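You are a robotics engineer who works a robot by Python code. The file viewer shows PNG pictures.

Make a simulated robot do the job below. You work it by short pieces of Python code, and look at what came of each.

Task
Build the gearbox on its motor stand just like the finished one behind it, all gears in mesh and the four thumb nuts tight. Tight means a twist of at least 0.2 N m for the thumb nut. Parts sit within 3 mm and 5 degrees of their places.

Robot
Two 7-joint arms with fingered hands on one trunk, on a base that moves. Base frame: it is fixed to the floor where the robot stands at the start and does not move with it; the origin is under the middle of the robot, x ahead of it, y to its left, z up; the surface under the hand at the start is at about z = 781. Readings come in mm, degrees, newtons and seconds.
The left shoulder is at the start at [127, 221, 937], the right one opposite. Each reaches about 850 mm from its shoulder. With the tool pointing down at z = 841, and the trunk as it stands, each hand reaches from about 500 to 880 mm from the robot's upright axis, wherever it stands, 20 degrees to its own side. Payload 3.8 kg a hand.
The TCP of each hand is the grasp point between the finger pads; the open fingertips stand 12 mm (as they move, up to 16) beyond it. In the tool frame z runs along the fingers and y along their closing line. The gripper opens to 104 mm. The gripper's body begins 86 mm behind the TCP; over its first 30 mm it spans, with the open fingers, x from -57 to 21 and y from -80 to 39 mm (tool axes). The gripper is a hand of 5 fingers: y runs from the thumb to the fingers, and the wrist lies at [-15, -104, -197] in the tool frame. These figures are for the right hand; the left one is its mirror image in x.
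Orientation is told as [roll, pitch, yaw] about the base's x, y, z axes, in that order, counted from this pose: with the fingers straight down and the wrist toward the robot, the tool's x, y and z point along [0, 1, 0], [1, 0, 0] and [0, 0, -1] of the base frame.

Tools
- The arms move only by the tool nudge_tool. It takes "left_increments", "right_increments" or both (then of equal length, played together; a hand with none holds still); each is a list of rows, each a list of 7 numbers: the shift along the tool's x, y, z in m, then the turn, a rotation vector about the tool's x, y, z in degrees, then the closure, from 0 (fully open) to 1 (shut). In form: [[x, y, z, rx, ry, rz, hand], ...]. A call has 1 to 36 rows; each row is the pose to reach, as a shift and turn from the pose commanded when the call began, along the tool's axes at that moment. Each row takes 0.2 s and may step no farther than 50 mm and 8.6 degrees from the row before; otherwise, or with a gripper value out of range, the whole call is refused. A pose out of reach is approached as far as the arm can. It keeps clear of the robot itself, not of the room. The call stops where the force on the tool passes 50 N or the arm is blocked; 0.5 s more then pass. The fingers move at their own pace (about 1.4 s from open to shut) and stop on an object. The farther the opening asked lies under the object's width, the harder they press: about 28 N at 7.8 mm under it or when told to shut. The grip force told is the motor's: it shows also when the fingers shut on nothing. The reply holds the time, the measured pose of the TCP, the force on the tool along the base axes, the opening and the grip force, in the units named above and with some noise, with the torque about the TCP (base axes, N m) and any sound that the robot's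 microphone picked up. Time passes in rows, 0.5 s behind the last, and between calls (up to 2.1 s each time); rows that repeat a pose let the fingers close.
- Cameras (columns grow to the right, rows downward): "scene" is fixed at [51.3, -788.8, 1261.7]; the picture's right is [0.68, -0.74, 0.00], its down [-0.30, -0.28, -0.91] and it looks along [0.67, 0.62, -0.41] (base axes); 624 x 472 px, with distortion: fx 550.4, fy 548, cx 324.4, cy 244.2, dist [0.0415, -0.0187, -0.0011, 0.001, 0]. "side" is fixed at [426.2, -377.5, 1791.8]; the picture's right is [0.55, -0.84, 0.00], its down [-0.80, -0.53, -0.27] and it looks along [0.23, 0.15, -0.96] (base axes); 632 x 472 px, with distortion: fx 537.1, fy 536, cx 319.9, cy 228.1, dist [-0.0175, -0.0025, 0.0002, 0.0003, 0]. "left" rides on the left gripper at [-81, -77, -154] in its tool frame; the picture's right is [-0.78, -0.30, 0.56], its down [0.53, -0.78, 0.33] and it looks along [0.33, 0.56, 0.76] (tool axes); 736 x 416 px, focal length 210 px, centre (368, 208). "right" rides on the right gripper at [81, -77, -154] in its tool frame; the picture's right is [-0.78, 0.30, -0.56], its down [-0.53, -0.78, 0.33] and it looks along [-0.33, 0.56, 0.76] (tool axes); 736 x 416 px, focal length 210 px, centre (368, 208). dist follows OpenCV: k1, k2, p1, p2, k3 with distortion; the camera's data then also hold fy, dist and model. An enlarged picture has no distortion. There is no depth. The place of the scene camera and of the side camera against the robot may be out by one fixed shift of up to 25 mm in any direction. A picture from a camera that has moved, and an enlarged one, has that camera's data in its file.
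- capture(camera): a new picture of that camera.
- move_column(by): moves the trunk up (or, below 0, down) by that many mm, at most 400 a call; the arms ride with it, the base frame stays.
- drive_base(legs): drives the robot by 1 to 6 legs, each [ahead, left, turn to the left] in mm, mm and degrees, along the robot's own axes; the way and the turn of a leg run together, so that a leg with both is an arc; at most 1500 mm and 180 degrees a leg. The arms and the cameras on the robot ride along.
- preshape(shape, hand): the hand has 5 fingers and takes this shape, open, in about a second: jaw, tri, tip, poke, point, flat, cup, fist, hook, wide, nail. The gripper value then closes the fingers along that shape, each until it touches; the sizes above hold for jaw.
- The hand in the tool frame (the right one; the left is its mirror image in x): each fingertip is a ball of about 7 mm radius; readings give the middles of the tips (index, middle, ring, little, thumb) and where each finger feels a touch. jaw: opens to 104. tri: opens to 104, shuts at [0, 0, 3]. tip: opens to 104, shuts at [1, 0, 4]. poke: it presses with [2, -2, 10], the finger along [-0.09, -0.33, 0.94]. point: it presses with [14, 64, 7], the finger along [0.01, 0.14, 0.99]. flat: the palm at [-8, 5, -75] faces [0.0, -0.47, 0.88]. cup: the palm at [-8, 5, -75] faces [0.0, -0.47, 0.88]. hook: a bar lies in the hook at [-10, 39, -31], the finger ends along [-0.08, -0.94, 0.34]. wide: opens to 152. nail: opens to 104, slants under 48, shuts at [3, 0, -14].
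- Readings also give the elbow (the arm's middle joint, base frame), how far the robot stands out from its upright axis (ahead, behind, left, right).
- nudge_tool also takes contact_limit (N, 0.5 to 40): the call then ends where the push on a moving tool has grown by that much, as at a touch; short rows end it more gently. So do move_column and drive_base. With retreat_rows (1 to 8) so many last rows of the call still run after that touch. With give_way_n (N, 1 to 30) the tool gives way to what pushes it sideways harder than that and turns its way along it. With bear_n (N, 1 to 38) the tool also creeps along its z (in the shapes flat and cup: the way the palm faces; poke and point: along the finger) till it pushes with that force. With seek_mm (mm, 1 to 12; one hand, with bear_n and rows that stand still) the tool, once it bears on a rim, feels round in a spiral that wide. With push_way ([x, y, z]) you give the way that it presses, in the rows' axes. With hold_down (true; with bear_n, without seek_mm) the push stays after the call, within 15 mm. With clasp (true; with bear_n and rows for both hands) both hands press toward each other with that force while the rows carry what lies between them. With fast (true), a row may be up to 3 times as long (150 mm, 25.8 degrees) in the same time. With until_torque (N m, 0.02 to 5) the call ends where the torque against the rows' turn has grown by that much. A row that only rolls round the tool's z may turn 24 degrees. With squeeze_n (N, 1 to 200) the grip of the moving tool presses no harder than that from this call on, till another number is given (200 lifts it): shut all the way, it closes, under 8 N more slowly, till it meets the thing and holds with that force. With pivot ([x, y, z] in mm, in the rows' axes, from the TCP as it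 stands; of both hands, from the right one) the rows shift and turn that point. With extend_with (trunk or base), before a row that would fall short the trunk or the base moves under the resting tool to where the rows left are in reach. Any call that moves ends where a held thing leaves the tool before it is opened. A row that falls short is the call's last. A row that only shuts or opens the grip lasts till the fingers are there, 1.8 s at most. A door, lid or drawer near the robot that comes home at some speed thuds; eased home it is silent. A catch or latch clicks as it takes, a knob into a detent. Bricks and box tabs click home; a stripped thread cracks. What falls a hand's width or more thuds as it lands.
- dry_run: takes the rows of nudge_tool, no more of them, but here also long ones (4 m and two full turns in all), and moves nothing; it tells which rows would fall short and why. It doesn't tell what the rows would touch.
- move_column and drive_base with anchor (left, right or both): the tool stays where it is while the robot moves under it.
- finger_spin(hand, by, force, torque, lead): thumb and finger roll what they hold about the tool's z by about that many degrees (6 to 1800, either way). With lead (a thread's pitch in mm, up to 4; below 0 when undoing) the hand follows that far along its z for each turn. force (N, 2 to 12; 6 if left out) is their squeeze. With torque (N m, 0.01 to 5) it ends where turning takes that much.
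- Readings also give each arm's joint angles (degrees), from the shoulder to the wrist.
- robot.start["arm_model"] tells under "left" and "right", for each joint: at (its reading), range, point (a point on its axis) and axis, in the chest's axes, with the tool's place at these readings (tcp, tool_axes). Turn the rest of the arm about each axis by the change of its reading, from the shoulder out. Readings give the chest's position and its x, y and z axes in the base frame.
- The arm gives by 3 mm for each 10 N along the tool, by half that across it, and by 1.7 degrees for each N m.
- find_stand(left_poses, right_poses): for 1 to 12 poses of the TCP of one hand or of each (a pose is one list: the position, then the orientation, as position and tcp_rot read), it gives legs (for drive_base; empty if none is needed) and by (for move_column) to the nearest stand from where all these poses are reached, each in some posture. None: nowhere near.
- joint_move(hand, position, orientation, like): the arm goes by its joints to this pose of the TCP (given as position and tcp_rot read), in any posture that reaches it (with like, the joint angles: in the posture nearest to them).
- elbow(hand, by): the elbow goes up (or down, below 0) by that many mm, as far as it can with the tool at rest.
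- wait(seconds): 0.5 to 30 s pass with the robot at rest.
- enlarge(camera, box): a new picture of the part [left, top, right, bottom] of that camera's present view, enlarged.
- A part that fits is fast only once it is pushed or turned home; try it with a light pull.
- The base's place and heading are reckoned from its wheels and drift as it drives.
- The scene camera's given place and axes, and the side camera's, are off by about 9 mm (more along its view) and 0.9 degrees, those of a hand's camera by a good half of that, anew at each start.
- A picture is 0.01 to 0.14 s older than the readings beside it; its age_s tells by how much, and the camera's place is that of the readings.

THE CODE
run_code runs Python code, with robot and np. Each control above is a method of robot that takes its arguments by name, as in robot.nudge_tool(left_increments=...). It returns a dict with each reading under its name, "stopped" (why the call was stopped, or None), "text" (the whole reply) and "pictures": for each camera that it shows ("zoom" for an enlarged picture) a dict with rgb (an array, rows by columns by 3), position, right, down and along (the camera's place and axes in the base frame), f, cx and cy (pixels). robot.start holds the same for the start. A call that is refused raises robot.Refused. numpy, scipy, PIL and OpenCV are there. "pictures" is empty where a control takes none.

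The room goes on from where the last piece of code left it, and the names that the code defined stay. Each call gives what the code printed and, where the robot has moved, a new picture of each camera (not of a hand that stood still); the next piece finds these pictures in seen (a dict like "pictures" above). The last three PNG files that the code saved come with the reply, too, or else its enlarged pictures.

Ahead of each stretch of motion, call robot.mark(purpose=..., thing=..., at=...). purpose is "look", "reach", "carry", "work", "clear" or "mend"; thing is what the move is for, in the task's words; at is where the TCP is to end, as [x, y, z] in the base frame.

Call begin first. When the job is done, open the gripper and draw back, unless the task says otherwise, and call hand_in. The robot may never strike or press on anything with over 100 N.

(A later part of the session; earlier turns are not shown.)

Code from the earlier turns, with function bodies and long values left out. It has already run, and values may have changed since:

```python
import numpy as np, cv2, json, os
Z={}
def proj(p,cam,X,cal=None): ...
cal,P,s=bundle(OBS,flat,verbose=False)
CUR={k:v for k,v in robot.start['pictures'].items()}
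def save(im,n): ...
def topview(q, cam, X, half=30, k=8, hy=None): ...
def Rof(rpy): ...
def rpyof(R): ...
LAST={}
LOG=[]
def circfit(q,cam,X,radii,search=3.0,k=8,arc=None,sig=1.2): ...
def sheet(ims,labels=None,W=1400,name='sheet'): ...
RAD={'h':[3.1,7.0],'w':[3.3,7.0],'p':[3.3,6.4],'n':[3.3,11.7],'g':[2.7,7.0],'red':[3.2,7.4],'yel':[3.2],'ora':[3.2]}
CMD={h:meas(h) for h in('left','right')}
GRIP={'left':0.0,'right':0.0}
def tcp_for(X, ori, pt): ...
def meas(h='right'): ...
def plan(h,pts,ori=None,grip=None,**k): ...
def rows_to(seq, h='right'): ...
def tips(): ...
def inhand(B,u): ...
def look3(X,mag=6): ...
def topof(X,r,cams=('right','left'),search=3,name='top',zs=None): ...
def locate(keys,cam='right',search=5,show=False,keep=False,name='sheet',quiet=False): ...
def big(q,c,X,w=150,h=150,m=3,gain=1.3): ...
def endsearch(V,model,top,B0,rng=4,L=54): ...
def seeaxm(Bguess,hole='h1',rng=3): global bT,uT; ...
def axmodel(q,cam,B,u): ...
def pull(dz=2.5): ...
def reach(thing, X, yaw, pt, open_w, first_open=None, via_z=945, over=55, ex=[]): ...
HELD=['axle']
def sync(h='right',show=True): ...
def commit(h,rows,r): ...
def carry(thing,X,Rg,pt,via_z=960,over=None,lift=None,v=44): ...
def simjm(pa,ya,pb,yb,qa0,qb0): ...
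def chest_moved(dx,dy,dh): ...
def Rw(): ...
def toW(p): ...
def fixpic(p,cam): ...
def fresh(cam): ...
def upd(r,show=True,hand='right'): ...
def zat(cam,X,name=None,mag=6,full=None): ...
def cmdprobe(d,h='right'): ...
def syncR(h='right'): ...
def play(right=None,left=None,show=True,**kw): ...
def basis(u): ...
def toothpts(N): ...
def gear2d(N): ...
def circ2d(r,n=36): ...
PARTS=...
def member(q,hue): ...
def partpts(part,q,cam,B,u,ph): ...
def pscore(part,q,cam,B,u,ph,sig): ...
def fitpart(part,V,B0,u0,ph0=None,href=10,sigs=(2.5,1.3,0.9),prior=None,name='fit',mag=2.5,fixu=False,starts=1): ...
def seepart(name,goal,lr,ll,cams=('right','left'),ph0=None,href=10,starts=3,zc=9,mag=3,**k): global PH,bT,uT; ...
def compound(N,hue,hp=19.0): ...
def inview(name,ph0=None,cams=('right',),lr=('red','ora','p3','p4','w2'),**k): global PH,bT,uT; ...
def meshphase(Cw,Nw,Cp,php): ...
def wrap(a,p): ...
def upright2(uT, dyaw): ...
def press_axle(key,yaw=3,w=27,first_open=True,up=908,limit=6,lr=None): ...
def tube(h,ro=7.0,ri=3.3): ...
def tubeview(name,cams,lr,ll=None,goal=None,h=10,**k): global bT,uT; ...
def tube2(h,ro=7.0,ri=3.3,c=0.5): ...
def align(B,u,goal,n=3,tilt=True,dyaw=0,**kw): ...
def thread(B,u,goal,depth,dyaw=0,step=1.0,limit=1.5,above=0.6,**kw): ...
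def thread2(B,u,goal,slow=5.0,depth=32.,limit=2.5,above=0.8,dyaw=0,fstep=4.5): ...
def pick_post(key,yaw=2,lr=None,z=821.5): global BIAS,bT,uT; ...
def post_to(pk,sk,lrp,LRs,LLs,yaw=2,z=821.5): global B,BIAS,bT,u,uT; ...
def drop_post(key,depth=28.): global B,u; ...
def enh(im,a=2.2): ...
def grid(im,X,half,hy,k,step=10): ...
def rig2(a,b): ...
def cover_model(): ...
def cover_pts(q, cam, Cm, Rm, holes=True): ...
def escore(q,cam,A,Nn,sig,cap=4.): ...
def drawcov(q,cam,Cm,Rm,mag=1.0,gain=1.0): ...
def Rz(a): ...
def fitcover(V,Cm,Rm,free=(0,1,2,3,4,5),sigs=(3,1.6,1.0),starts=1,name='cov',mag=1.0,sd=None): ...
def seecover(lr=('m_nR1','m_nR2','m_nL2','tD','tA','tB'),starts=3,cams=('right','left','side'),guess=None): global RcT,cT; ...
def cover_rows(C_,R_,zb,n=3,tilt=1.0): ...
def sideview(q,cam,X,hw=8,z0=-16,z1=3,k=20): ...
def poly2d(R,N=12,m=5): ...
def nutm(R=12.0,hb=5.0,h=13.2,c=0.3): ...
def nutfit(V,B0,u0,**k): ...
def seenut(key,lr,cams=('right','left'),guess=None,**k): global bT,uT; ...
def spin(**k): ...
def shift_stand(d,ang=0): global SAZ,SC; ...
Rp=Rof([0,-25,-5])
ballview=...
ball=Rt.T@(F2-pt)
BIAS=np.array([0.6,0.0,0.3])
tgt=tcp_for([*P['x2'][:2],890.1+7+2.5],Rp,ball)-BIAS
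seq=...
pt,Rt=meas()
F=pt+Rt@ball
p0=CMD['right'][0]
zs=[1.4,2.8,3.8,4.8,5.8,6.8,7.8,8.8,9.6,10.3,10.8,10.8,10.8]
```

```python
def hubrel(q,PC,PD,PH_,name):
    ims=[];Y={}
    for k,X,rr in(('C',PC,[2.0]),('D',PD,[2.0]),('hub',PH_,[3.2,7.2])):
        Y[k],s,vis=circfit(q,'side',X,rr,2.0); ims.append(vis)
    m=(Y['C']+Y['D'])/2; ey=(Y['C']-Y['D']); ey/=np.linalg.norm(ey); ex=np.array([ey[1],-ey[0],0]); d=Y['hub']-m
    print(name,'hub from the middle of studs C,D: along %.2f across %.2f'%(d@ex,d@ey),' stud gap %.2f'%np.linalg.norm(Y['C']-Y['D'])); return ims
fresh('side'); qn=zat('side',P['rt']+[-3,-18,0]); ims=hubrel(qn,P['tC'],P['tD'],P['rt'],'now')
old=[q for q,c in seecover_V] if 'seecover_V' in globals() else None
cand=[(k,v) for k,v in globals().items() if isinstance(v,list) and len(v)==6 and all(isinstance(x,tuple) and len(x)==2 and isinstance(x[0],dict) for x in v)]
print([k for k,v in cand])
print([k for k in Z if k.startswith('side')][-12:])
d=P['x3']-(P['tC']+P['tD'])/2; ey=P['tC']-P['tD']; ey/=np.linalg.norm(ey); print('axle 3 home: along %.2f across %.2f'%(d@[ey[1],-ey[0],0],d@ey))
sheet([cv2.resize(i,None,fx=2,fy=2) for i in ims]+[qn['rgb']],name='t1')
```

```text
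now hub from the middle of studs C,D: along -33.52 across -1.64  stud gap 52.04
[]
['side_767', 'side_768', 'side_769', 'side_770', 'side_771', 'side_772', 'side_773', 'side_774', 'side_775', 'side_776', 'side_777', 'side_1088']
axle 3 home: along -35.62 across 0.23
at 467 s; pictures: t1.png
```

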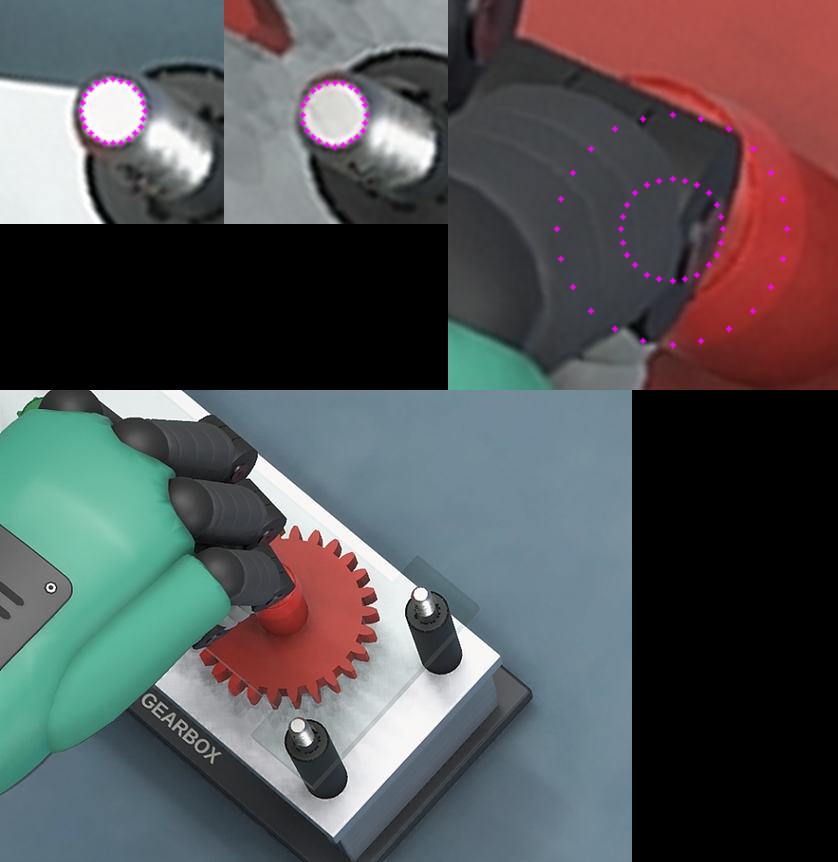

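```python
print(CMD['right'][0],rpyof(CMD['right'][1]),LAST['clock'])
p0=CMD['right'][0]
robot.mark(purpose='clear',thing='axle 2',at=(p0+[1.5,0,45]).tolist())
r=play(right=rows_to([(p0+[0.17*min(z,7.3),0,z],None,0.0) for z in (2,4.5,7.5,12)])); tips()
BIAS=np.array([1.2,-0.3,0.0]); PN=np.array([0.3,-0.6,3.4]); YN=0.0
tgt=tcp_for([*P['n3'][:2],794.8],YN,PN)-BIAS; p0=CMD['right'][0]
rows=plan('right',[[p0[0],p0[1],945],[(p0[0]+tgt[0])/2,(p0[1]+tgt[1])/2,940],[tgt[0],tgt[1],860]],YN,0.0,blend=34,v=46,acc=11,ospan=(.1,.8))
d=robot.dry_run(right_increments=rows)['text']; print(d[:60])
if d.startswith('every'):
    robot.mark(purpose='reach',thing='thumb nut',at=tgt.tolist()); HELD[0]='thumb nut'
    r=play(right=rows)
    r=upd(robot.preshape(shape='tip',hand='right')); LOG.append(r['text']); GRIP['right']=0.0; sync()
    fresh('side'); qn=zat('side',P['rt']+[-3,-5,0]); ims=hubrel(qn,P['tC'],P['tD'],P['rt'],'now')
    sheet([cv2.resize(i,None,fx=2,fy=2) for i in ims]+[qn['rgb']],name='t1')
```

```text
[595.36 -58.02 891.15] [  0. -25.  -5.] 467.4
t=468.6 stop:  | pos [597.7, -58.7, 903.2] rot [0.1, -25.0, np.float64(-4.89)] F [-0.2, -0.4, 0.2] M [0.01, 0.03, -0.03] w 0.3 gf 0.0
tips [[1.6, -0.3, 3.4], [-9.4, -3.8, -47.0], [5.8, -3.4, -42.1]] []
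every row is in reach
right fingertips at the last pose, as 
t=471.9 stop:  | pos [844.3, -421.4, 860.2] rot [-0.1, 0.2, np.float64(0.01)] F [-0.5, 0.3, 0.4] M [0.03, 0.0, 0.03] w 0.3 gf 0.1
t=472.8 stop:  | pos [843.9, -420.9, 861.5] rot [-0.1, 0.1, np.float64(0.01)] F [-0.2, -1.2, 1.0] M [0.0, -0.02, 0.01] w 97.6 gf 0.2
   sync [ 843.97 -421.79  860.22] moved [-0.35  0.18  0.22]
now hub from the middle of studs C,D: along -35.74 across 0.16  stud gap 52.04
at 473 s; pictures: scene, right, side, t1.png
```

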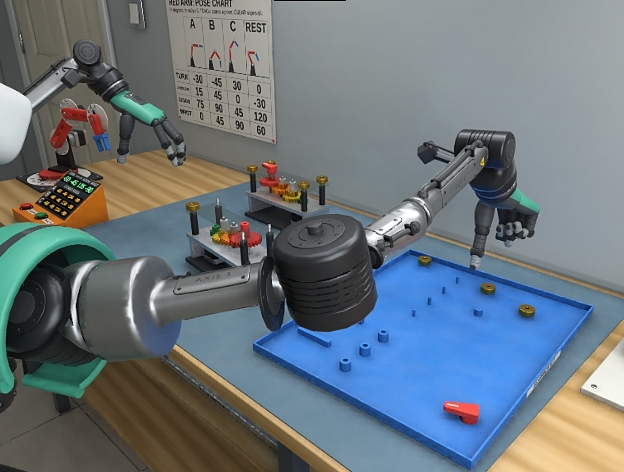

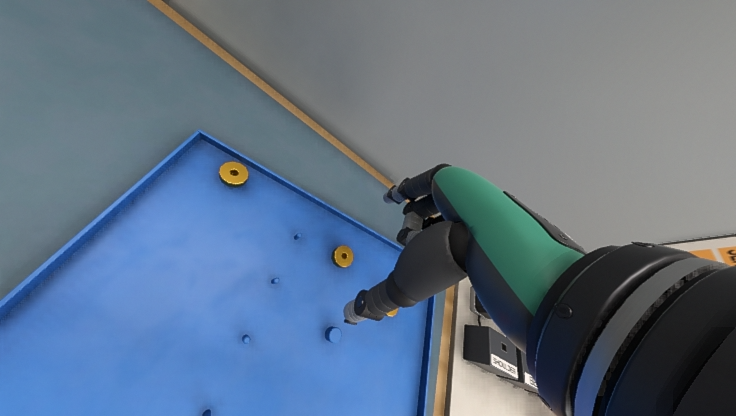

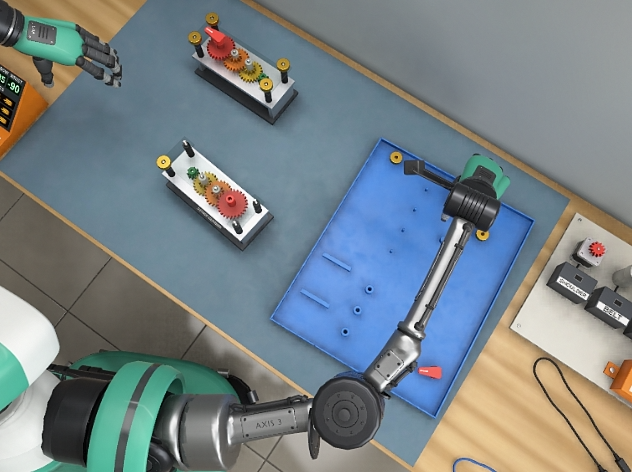

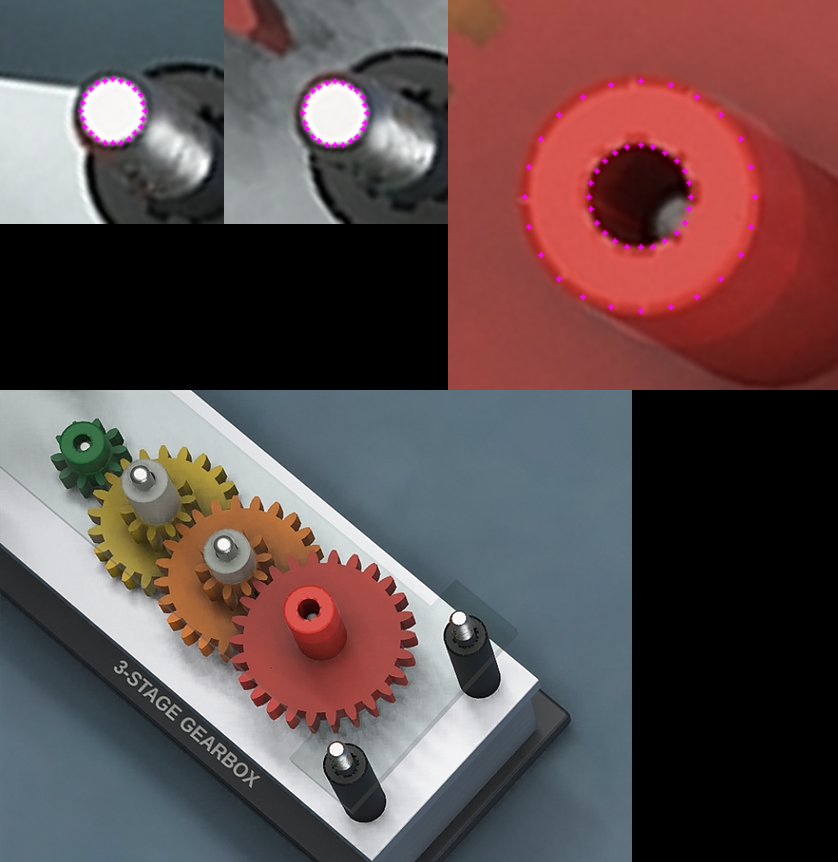

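```python
import inspect
print(tgt, PN)
look3(P['n3'])
```

```text
[ 844.32 -421.97  798.2 ] [ 0.3 -0.6  3.4]
at 475 s; pictures: look.png
```

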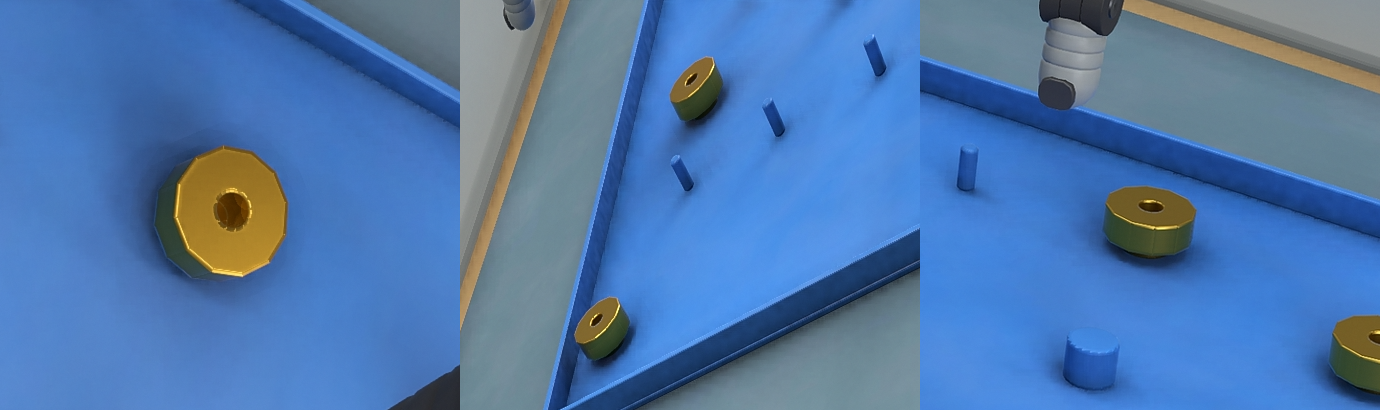

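```python
locate(['n3','n4','n1','peg'],search=3,show=True)
pt,Rt=meas(); print(pt,rpyof(Rt),CMD['right'][0])
V=[(zat('right',P['n3']),'right'),(zat('scene',P['n3']),'scene')]
Bn,un,pn=nutfit(V,P['n3']-[0,0,13],np.array([0,0,1.]),fixu=True); print(Bn,pn)
```

```text
right corr [ 0.24  0.75 -0.07  0.1  -0.06 -0.07] n 3 dropped ['n4'] rms 0.52 | true [ 845.43 -421.51  860.77] [ 0.09 -0.05 -0.22] minus cmd [1.46 0.28 0.55]
[ 845.43 -421.51  860.77] [ 0.09 -0.05 -0.22] [ 843.97 -421.79  860.22]
[ 845.03 -421.77  785.33] [np.float64(22.139223186618015)]
at 478 s; pictures: sheet.png, fit.png
```

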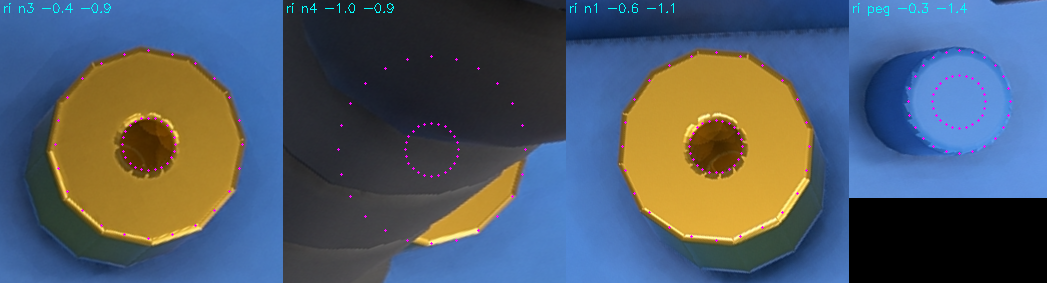

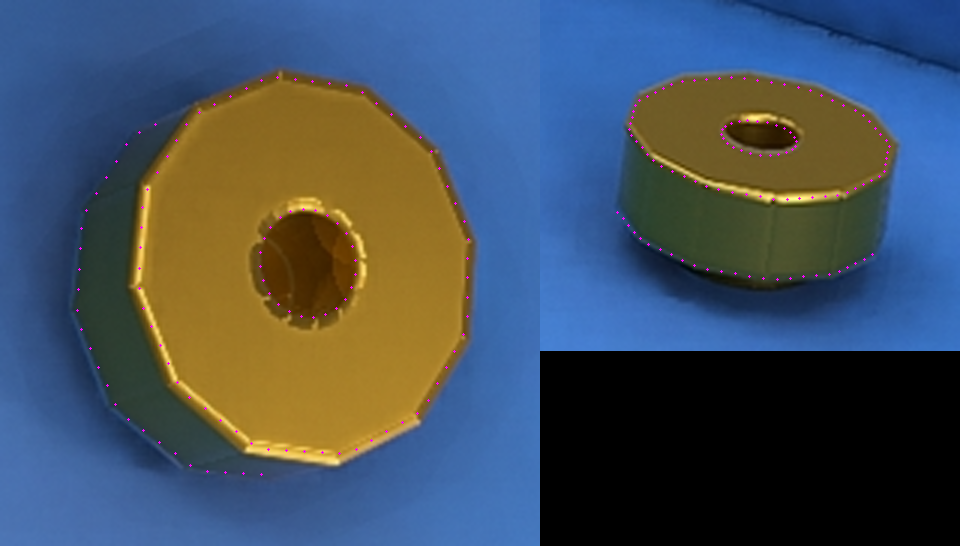

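```python
print(PARTS['nut']); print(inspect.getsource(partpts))
q=zat('right',P['n3']); save(topview(q,'right',[845.03,-421.77,798.5],20,12),'tv')
for l in LOG[-40:]:
    d=dict(x.split(': ',1) for x in l.split('\n') if ': ' in x)
    print(d.get('clock'),d.get('right_position'),d.get('right_tcp_rot'),d.get('right_gripper_width'),d.get('right_gripper_force'),d.get('right_shape'),d.get('right_fingertips','')[:20],d.get('right_fingertips','')[-22:])
```

```text
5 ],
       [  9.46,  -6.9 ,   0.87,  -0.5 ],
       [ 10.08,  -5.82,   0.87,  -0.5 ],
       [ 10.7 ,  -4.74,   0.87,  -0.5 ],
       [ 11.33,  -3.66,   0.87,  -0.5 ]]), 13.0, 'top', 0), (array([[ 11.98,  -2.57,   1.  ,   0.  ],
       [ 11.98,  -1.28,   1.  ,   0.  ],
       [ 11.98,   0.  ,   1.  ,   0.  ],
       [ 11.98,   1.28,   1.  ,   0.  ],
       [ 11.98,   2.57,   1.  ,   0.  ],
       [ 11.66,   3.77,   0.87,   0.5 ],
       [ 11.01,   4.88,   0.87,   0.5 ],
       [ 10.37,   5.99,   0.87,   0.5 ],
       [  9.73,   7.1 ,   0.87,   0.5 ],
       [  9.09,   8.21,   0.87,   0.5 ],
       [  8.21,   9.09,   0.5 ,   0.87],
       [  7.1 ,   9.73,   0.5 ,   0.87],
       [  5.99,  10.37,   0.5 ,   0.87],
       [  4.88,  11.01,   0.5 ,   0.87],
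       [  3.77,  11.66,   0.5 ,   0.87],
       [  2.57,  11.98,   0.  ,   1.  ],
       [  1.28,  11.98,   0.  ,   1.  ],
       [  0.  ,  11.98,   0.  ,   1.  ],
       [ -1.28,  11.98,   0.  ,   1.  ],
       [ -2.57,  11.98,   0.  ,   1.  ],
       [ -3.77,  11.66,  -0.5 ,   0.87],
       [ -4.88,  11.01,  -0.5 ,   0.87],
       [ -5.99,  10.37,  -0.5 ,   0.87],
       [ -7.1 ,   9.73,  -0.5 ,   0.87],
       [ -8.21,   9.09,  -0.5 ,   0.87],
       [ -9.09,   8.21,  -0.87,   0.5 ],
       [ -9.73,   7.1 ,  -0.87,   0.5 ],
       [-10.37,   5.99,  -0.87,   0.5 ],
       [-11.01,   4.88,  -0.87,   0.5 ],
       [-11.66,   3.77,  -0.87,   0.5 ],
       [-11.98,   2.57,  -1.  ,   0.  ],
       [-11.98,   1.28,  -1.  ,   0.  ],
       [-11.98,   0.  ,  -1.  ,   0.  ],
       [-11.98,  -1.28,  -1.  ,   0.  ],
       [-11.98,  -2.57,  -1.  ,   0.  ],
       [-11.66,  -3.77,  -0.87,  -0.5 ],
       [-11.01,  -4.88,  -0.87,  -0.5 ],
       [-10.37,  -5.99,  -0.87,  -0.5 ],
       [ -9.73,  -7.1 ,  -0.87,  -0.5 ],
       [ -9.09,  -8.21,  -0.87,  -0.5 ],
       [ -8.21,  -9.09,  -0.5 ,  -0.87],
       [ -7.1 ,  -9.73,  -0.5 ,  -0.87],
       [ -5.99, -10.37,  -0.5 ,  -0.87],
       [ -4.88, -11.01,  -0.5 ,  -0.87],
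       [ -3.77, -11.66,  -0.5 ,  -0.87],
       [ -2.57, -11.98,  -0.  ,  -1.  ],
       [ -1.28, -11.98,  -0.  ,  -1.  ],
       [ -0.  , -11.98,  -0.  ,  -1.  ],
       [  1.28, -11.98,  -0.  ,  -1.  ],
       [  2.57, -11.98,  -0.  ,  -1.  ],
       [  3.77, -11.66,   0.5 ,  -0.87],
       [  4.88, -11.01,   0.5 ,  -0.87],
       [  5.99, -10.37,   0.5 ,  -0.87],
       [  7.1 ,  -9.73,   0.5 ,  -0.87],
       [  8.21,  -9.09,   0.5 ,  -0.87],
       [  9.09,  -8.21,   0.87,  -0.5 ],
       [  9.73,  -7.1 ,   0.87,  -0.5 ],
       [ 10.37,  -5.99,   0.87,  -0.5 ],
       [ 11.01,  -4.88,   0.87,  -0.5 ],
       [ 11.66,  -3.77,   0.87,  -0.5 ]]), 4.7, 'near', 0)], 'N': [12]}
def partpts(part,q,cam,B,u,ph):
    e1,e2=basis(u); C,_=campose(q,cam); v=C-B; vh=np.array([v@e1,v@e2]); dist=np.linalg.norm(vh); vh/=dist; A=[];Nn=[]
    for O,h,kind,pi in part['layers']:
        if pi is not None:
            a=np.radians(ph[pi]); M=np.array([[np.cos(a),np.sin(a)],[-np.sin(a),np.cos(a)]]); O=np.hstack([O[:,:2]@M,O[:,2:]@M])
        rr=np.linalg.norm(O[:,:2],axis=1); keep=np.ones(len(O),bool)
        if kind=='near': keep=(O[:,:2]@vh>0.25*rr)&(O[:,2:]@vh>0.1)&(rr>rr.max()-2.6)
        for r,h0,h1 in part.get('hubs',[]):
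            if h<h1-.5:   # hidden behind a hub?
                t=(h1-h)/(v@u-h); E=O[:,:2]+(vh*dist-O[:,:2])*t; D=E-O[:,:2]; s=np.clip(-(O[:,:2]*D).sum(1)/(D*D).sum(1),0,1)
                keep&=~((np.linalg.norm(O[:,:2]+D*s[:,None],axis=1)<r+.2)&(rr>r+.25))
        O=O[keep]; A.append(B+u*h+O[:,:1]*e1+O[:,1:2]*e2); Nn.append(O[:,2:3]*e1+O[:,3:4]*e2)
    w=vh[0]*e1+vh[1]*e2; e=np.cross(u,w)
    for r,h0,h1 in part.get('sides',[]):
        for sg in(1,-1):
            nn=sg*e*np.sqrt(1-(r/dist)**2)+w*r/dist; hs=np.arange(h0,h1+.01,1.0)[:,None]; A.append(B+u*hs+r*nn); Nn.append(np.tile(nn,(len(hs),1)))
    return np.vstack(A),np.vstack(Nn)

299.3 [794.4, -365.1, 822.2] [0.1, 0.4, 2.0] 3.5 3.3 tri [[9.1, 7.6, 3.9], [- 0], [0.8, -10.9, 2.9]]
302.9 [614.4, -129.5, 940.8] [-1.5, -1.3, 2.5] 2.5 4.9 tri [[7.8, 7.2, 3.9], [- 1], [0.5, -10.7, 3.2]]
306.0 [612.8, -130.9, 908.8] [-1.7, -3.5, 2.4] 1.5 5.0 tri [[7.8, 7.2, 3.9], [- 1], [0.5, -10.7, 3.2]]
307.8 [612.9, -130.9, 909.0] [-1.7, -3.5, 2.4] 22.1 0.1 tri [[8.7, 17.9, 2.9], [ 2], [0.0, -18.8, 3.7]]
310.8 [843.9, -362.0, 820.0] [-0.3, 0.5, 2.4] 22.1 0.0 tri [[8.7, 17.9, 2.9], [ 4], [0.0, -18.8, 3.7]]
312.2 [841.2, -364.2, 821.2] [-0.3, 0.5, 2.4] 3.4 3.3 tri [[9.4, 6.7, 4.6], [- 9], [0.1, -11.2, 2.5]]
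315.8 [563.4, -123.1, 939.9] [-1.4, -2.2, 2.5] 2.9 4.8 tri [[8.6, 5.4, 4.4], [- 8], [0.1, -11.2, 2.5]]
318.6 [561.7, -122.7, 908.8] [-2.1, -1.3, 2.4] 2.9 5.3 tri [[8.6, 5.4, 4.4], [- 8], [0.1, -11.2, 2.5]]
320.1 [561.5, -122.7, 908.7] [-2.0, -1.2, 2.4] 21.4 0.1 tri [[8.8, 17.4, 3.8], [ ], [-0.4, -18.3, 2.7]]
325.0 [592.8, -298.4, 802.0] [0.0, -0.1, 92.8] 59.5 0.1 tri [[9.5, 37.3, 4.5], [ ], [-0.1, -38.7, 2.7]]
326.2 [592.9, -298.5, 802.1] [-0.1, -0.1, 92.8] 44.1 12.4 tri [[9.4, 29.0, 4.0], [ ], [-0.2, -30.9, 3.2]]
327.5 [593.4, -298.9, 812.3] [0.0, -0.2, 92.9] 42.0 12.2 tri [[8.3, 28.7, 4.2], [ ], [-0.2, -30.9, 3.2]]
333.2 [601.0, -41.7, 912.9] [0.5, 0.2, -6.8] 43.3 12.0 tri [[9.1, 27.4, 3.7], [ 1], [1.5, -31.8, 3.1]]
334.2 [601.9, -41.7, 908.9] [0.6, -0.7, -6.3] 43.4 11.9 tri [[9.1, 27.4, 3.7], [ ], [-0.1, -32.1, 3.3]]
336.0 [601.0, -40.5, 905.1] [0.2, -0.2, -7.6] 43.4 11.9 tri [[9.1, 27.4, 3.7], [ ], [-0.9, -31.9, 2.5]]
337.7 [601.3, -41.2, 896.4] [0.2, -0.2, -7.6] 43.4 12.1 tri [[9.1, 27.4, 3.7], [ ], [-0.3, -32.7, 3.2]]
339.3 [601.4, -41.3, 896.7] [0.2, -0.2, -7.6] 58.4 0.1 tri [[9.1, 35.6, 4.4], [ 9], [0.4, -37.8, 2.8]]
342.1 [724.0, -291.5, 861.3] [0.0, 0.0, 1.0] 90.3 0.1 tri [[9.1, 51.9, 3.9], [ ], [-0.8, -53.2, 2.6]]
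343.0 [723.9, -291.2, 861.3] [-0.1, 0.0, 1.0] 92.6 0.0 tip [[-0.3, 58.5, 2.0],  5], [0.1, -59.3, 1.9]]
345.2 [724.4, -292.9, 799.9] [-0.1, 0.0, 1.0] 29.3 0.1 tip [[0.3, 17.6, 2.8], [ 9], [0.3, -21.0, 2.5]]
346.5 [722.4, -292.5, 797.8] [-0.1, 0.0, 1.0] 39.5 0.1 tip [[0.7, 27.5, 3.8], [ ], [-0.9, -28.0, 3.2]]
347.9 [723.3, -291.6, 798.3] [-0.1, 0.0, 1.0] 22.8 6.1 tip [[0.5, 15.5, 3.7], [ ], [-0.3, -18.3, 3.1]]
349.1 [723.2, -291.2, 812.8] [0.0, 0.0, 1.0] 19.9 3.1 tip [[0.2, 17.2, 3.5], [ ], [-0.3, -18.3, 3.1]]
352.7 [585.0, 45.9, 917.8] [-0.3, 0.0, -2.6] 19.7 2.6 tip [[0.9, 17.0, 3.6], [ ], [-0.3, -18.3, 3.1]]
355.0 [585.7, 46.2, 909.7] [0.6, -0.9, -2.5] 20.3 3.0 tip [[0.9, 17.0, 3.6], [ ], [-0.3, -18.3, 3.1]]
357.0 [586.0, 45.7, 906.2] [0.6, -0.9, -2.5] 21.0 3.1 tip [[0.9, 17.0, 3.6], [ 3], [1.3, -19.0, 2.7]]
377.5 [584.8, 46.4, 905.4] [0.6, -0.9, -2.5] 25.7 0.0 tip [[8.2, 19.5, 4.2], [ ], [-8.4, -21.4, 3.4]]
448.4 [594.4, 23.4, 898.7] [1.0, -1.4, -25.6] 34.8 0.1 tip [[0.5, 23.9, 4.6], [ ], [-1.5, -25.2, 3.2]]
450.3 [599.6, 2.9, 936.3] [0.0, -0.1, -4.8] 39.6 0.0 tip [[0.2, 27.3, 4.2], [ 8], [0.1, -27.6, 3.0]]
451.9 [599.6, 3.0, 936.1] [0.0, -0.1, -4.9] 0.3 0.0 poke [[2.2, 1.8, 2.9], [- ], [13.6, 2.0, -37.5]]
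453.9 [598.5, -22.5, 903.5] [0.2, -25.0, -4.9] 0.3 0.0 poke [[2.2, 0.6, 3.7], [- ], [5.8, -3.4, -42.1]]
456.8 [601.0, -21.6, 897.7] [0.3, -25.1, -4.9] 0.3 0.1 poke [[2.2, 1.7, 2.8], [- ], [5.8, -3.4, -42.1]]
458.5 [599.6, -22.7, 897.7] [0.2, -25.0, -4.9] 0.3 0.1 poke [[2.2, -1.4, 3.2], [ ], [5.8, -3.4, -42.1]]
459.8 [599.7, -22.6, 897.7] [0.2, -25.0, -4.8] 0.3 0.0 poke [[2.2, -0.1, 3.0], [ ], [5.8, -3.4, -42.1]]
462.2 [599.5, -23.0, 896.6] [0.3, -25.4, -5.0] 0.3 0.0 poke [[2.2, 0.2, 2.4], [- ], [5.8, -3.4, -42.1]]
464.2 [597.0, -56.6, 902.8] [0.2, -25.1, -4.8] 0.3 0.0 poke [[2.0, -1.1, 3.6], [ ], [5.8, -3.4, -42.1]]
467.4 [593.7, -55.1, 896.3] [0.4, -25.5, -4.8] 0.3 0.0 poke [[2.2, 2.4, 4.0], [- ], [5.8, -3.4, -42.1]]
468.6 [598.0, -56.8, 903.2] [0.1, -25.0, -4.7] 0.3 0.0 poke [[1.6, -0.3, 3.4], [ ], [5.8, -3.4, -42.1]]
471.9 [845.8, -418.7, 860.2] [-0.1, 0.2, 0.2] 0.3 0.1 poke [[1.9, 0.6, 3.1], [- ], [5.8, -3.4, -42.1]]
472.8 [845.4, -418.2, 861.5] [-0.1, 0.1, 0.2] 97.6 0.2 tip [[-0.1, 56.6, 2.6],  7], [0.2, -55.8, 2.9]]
at 480 s; pictures: tv.png
```

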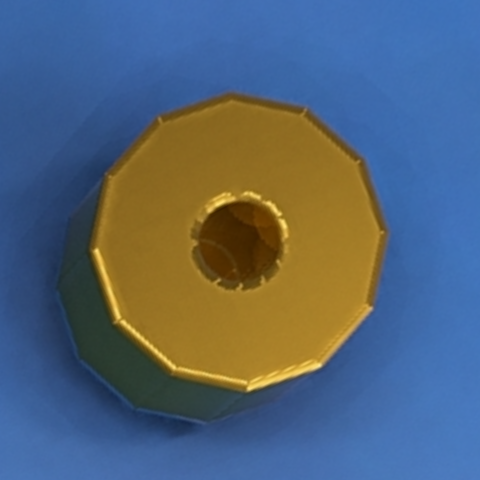

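```python
off=meas()[0]-CMD['right'][0]
Rn=Rof([0,0,-11.5]); tgt=tcp_for([845.0,-421.8,794.8],Rn,PN)-off*[1,1,0.5]
rows=plan('right',[[tgt[0],tgt[1],835],tgt],Rn,0.61,v=22,acc=7,ospan=(0,0.7),gspan=(0,0.7))
print(len(rows),tgt,robot.dry_run(right_increments=rows)['text'][:80])
robot.mark(purpose='reach',thing='thumb nut',at=tgt.tolist())
r=play(right=rows); tips()
locate(['n1','peg','n4'],search=3)
pt,Rt=meas(); q=zat('right',P['n3']); Y,s,vis=circfit(q,'right',[845.0,-421.8,798.6],[3.4,11.9],2.5); print(Y,'tool',Rt.T@(Y-[0,0,3.8]-pt))
look3(P['n3'])
```

```text
6 [ 844.07 -422.5   797.92] every row is in reach
right fingertips at the last pose, as now bent (base frame
t=484.1 stop:  | pos [846.2, -422.4, 797.0] rot [0.0, 0.2, np.float64(-11.59)] F [0.1, -0.9, -1.0] M [0.02, 0.01, 0.01] w 41.1 gf 0.1
tips [[-0.2, 24.6, 3.9], [-7.9, -4.0, -48.4], [0.2, -29.0, 2.9]] []
right corr [-0.04  0.54  0.28 -0.01 -0.06 -0.11] n 3 dropped [] rms 2.78 | true [ 845.84 -423.07  797.37] [  0.02   0.13 -11.59] minus cmd [ 1.77 -0.57 -0.55]
[ 845.05 -421.95  798.6 ] tool [ 0.93 -0.99  2.57]
at 484 s; pictures: scene, right, side, look.png
```

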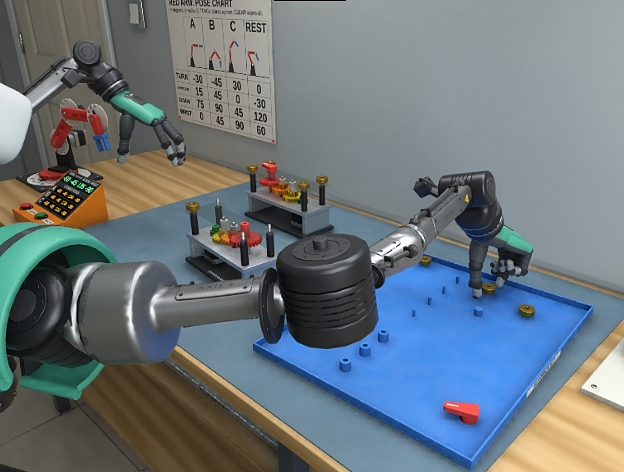

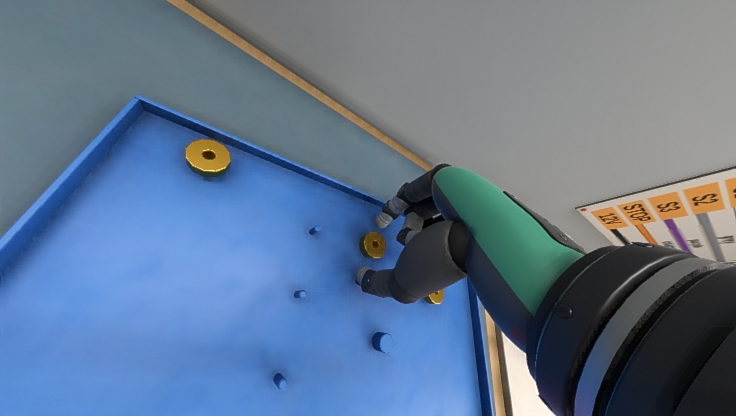

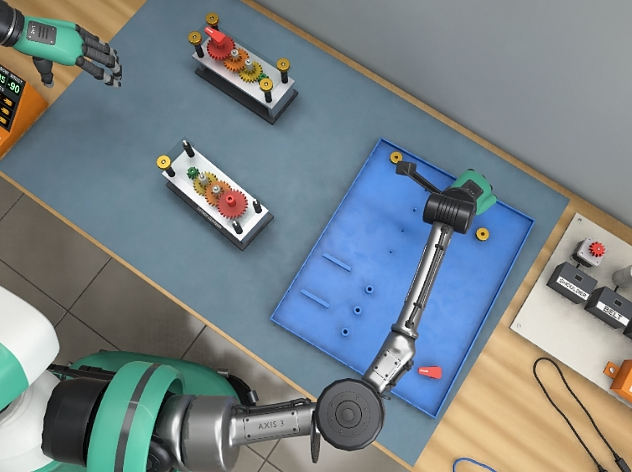

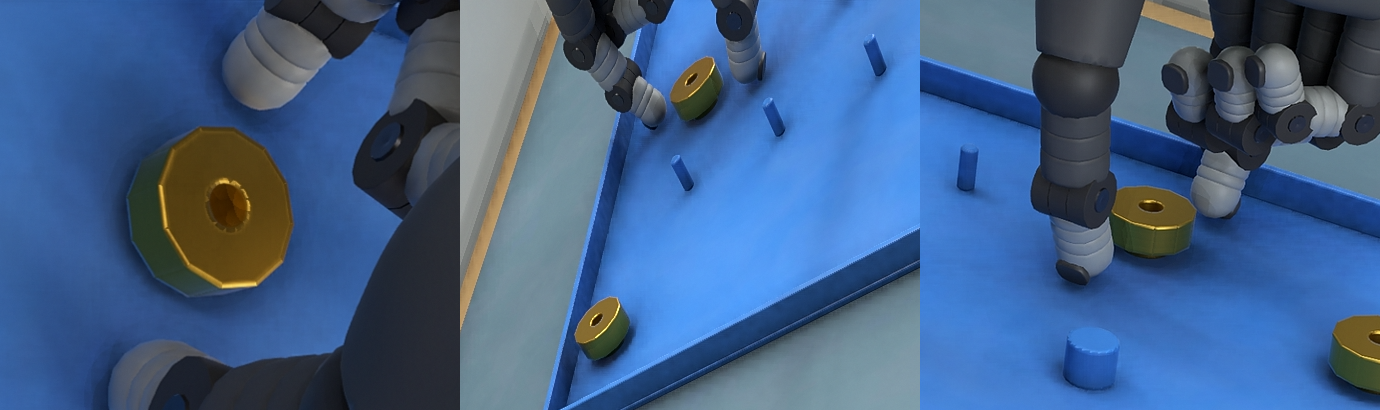

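```python
robot.mark(purpose='reach',thing='thumb nut',at=CMD['right'][0].tolist())
r=play(right=[[0.0006,-0.0001,-0.0006,0,0,0,0.64],[0.0006,-0.0001,-0.0006,0,0,0,1.0],[0.0006,-0.0001,-0.0006,0,0,0,1.0]],squeeze_n=6); tips()
locate(['n1','peg'],search=3)
pt,Rt=meas(); V=[(zat('right',P['n3']),'right'),(zat('scene',P['n3'],full=fresh('scene')),'scene')]
Bn,un,pn=nutfit(V,np.array([845,-421.9,785.7]),np.array([0,0,1.])); bT,uT=inhand(Bn,un); print(Bn,un*100,pn,bT,uT*100)
```

```text
t=486.1 stop:  | pos [845.0, -422.6, 797.3] rot [0.0, 0.2, np.float64(-11.59)] F [0.1, 0.3, 1.4] M [0.01, 0.01, 0.03] w 19.2 gf 5.4
tips [[0.1, 18.3, 4.4], [-7.9, -3.7, -54.2], [0.3, -17.1, 3.1]] ['right_mean force: [-0.15, -0.1, 0.04]', 'right_touch: [[0.2, 12.8, 3.8], -, -, -, [0.5, -12.1, 2.4]]']
right corr [-0.28  0.05  0.56  0.05 -0.02 -0.2 ] n 2 dropped [] rms 0.40 | true [ 845.09 -422.28  797.93] [  0.06   0.18 -11.73] minus cmd [ 1.   -0.39 -0.59]
[ 846.1  -422.34  785.23] [-2.81  2.12 99.94] [np.float64(16.700168423375878)] [ 0.14  1.04 12.7 ] [  1.61  -3.49 -99.93]
at 486 s; pictures: scene, right, side, fit.png
```

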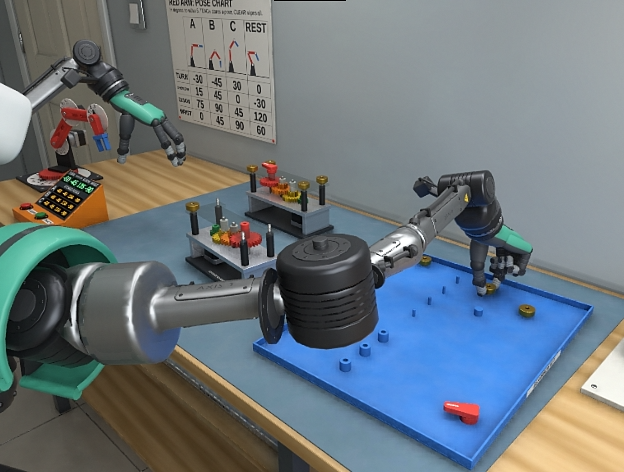

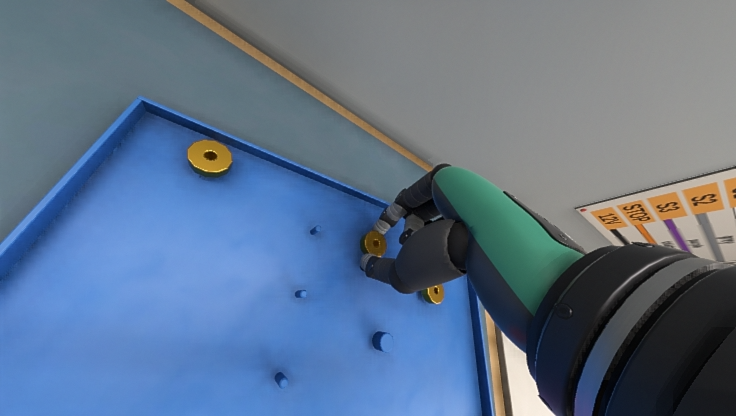

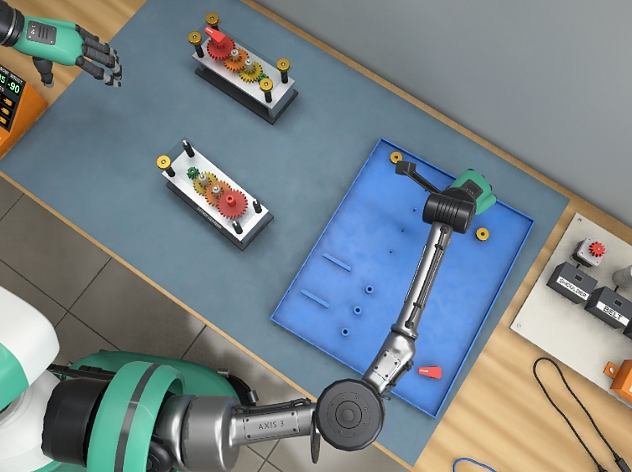

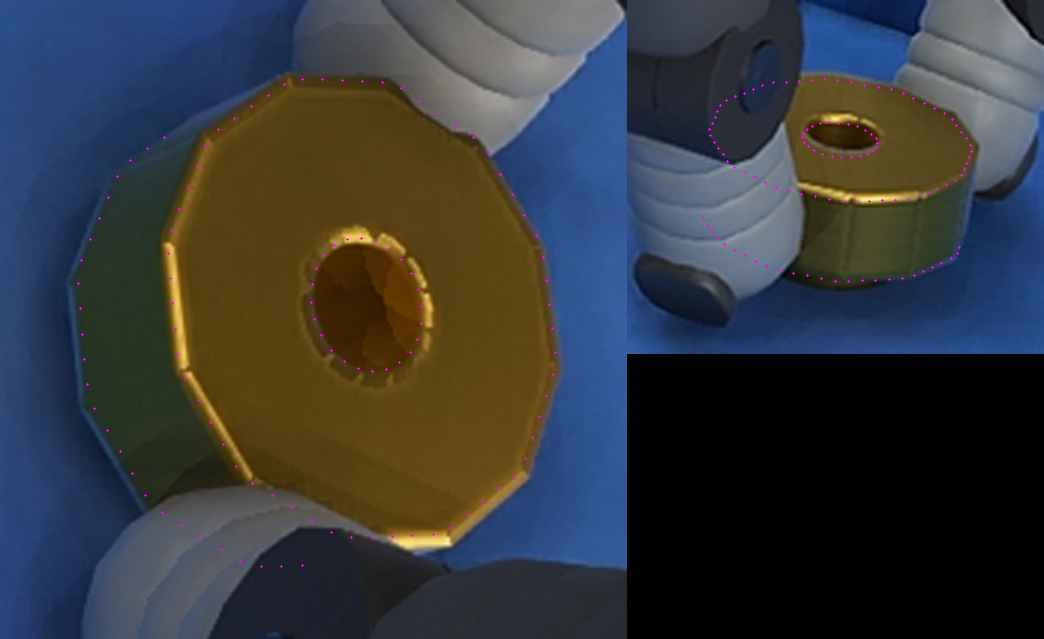

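```python
bT=np.array([0.1,0.5,12.3]); uT=np.array([0,0,-1.])
r=carry('thumb nut',P['tC']+[0,0,2.8],Rof([0,0,-3]),bT,via_z=945,lift=905)
for c in('right','scene','left','side'): fresh(c)
print({k:np.round(proj(CUR['right'],'right',P[k])) for k in('tA','tB','tD','x1','x2','rt','m_nR1','m_nR2','m_nL2','m_nL1','n1','m_a1')})
look3(P['tC']+[0,0,6])
```

```text
t=489.8 stop:  | pos [613.2, -130.0, 917.6] rot [0.3, 0.2, np.float64(-2.89)] F [-0.1, -0.2, -0.4] M [0.0, 0.04, -0.04] w 18.7 gf 2.7
tips [[-0.3, 18.8, 4.2], [-8.1, -4.3, -54.5], [-0.5, -17.0, 3.2]] ['right_touch: [[0.3, 13.3, 3.3], -, -, -, [1.1, -11.3, 3.6]]']
{'tA': array([195., 124.]), 'tB': array([123., 168.]), 'tD': array([345., 299.]), 'x1': array([248., 206.]), 'x2': array([285., 230.]), 'rt': array([324., 250.]), 'm_nR1': array([338.,  72.]), 'm_nR2': array([351.,  56.]), 'm_nL2': array([232., -57.]), 'm_nL1': array([199., -51.]), 'n1': array([425., 185.]), 'm_a1': array([300.,  36.])}
at 490 s; pictures: scene, right, side, look.png
```

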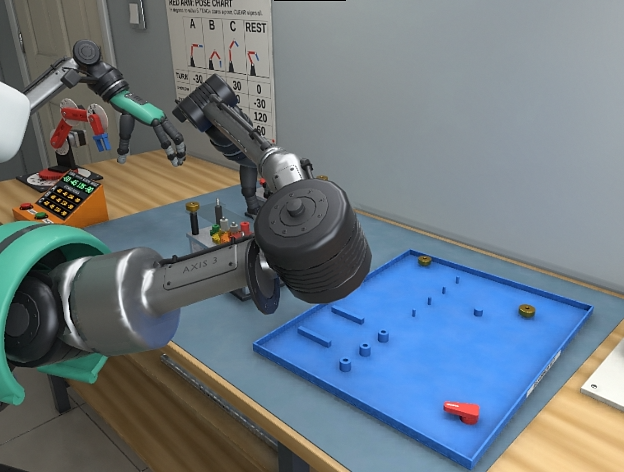

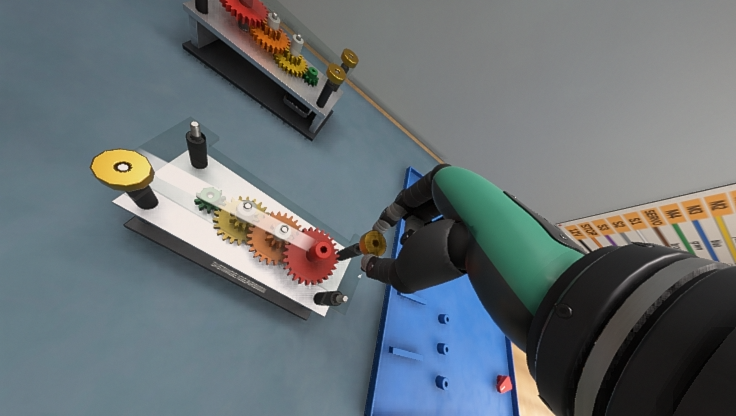

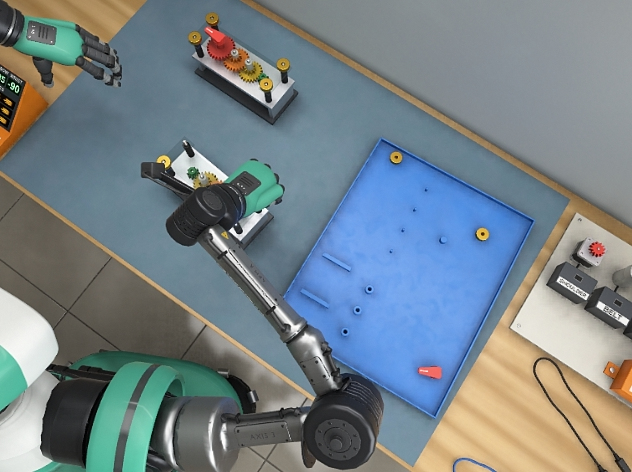

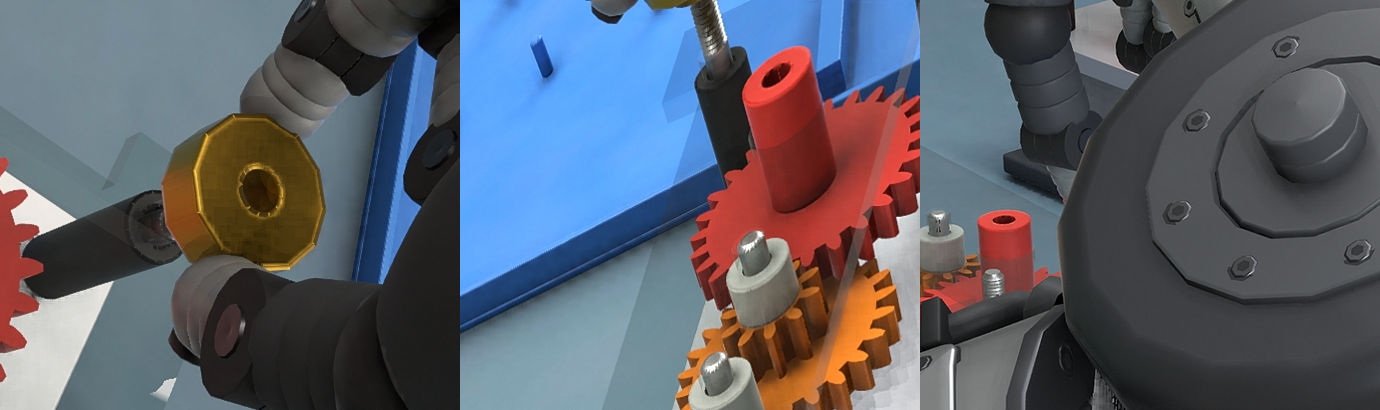

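```python
locate(['tA','tD','m_nR1','m_nR2','rt','x1','x2'],search=3,show=True)
pt,Rt=meas()
def pri(B,u):
    b=Rt.T@(B+u*9-pt); return 0.5*((b[2]-3.4)/0.5)**2*3+0.5*((b[0]-0.1)/1.0)**2*3+0.5*(np.sum(u[:2]**2))/0.04**2*3
B,u=seenut('tC',['tA','tD','m_nR1','m_nR2','rt'],cams=('right',),prior=pri)
```

```text
Traceback (most recent call last):
  File "code204", line 2, in <module>
    locate(['tA','tD','m_nR1','m_nR2','rt','x1','x2'],search=3,show=True)
    ~~~~~~^^^^^^^^^^^^^^^^^^^^^^^^^^^^^^^^^^^^^^^^^^^^^^^^^^^^^^^^^^^^^^^
  File "code54", line 6, in locate
    o,ims,lab=observe(cam,keys,search)
              ~~~~~~~^^^^^^^^^^^^^^^^^
  File "code16", line 46, in observe
    Y,s,vis=circfit(q,cam,P[k],rad(k),search); uv=proj(q,cam,Y)
                               ~~~^^^
  File "code16", line 40, in rad
    def rad(k): return RAD.get(k) or RAD[k[0]]
                                     ~~~^^^^^^
KeyError: 'r'
at 490 s; pictures: 3001_zoom.png, 3002_zoom.png, 3003_zoom.png
```

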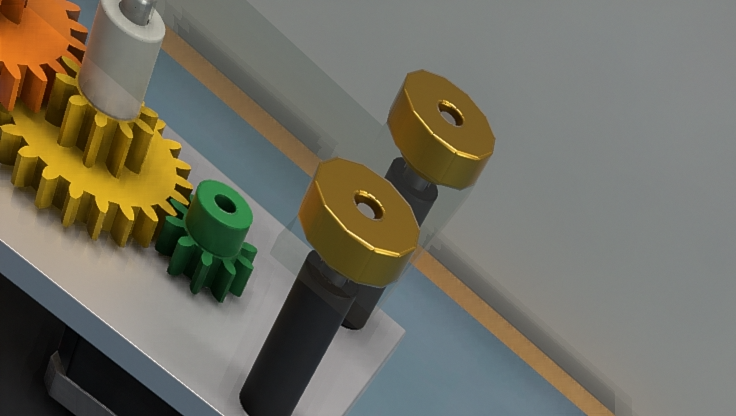

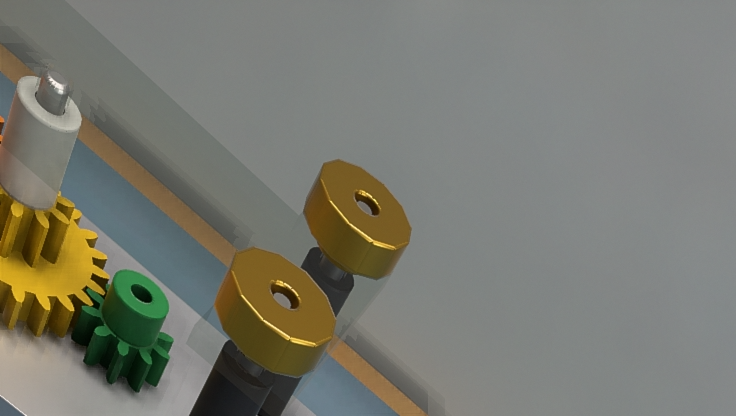

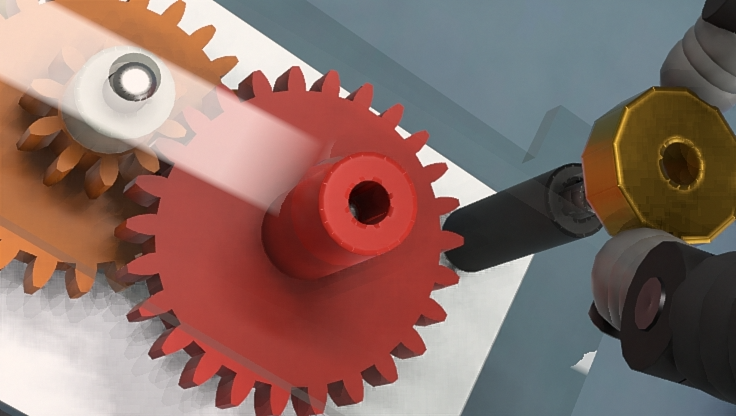

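```python
print(RAD)
RAD['rt']=[3.2,7.2]
locate(['tA','tD','m_nR1','m_nR2','rt','x1','x2'],search=3,show=True)
pt,Rt=meas()
def pri(B,u):
    b=Rt.T@(B+u*9-pt); return 0.5*((b[2]-3.4)/0.5)**2*3+0.5*((b[0]-0.1)/1.0)**2*3+0.5*(np.sum(u[:2]**2))/0.04**2*3
B,u=seenut('tC',['tA','tD','m_nR1','m_nR2','rt'],cams=('right',),prior=pri)
```

```text
{'h': [3.15, 7.0], 'w': [3.3, 7.0], 'p': [3.3, 6.4], 'n': [3.3, 11.7], 'g': [2.7, 7.0], 'red': [3.2, 7.4], 'yel': [3.2], 'ora': [3.2], 'a': [2.1], 't': [2.0], 'mt': [1.6], 'm_nR1': [3.3, 11.7], 'm_nR2': [3.3, 11.7], 'm_nL1': [3.3, 11.7], 'm_nL2': [3.3, 11.7], 'x': [1.9]}
right corr [-0.3  -0.2   0.07  0.02  0.06 -0.08] n 7 dropped [] rms 0.93 | true [ 613.45 -130.11  917.58] [ 0.25  0.1  -3.02] minus cmd [0.46 0.03 0.52]
right corr [-0.45 -0.21 -0.01  0.03  0.04 -0.08] n 5 dropped [] rms 0.57 | true [ 613.36 -130.1   917.52] [ 0.26  0.09 -3.02] minus cmd [0.37 0.05 0.46]
nut bottom minus stud tip [-0.75  1.45  3.23] top z 918.19 u [-2.19 -0.64 99.97] phase 1.0 tool [ 1.15  0.54 12.33] [ -0.3   -2.3  -99.97]
at 490 s; pictures: sheet.png, fit.png
```

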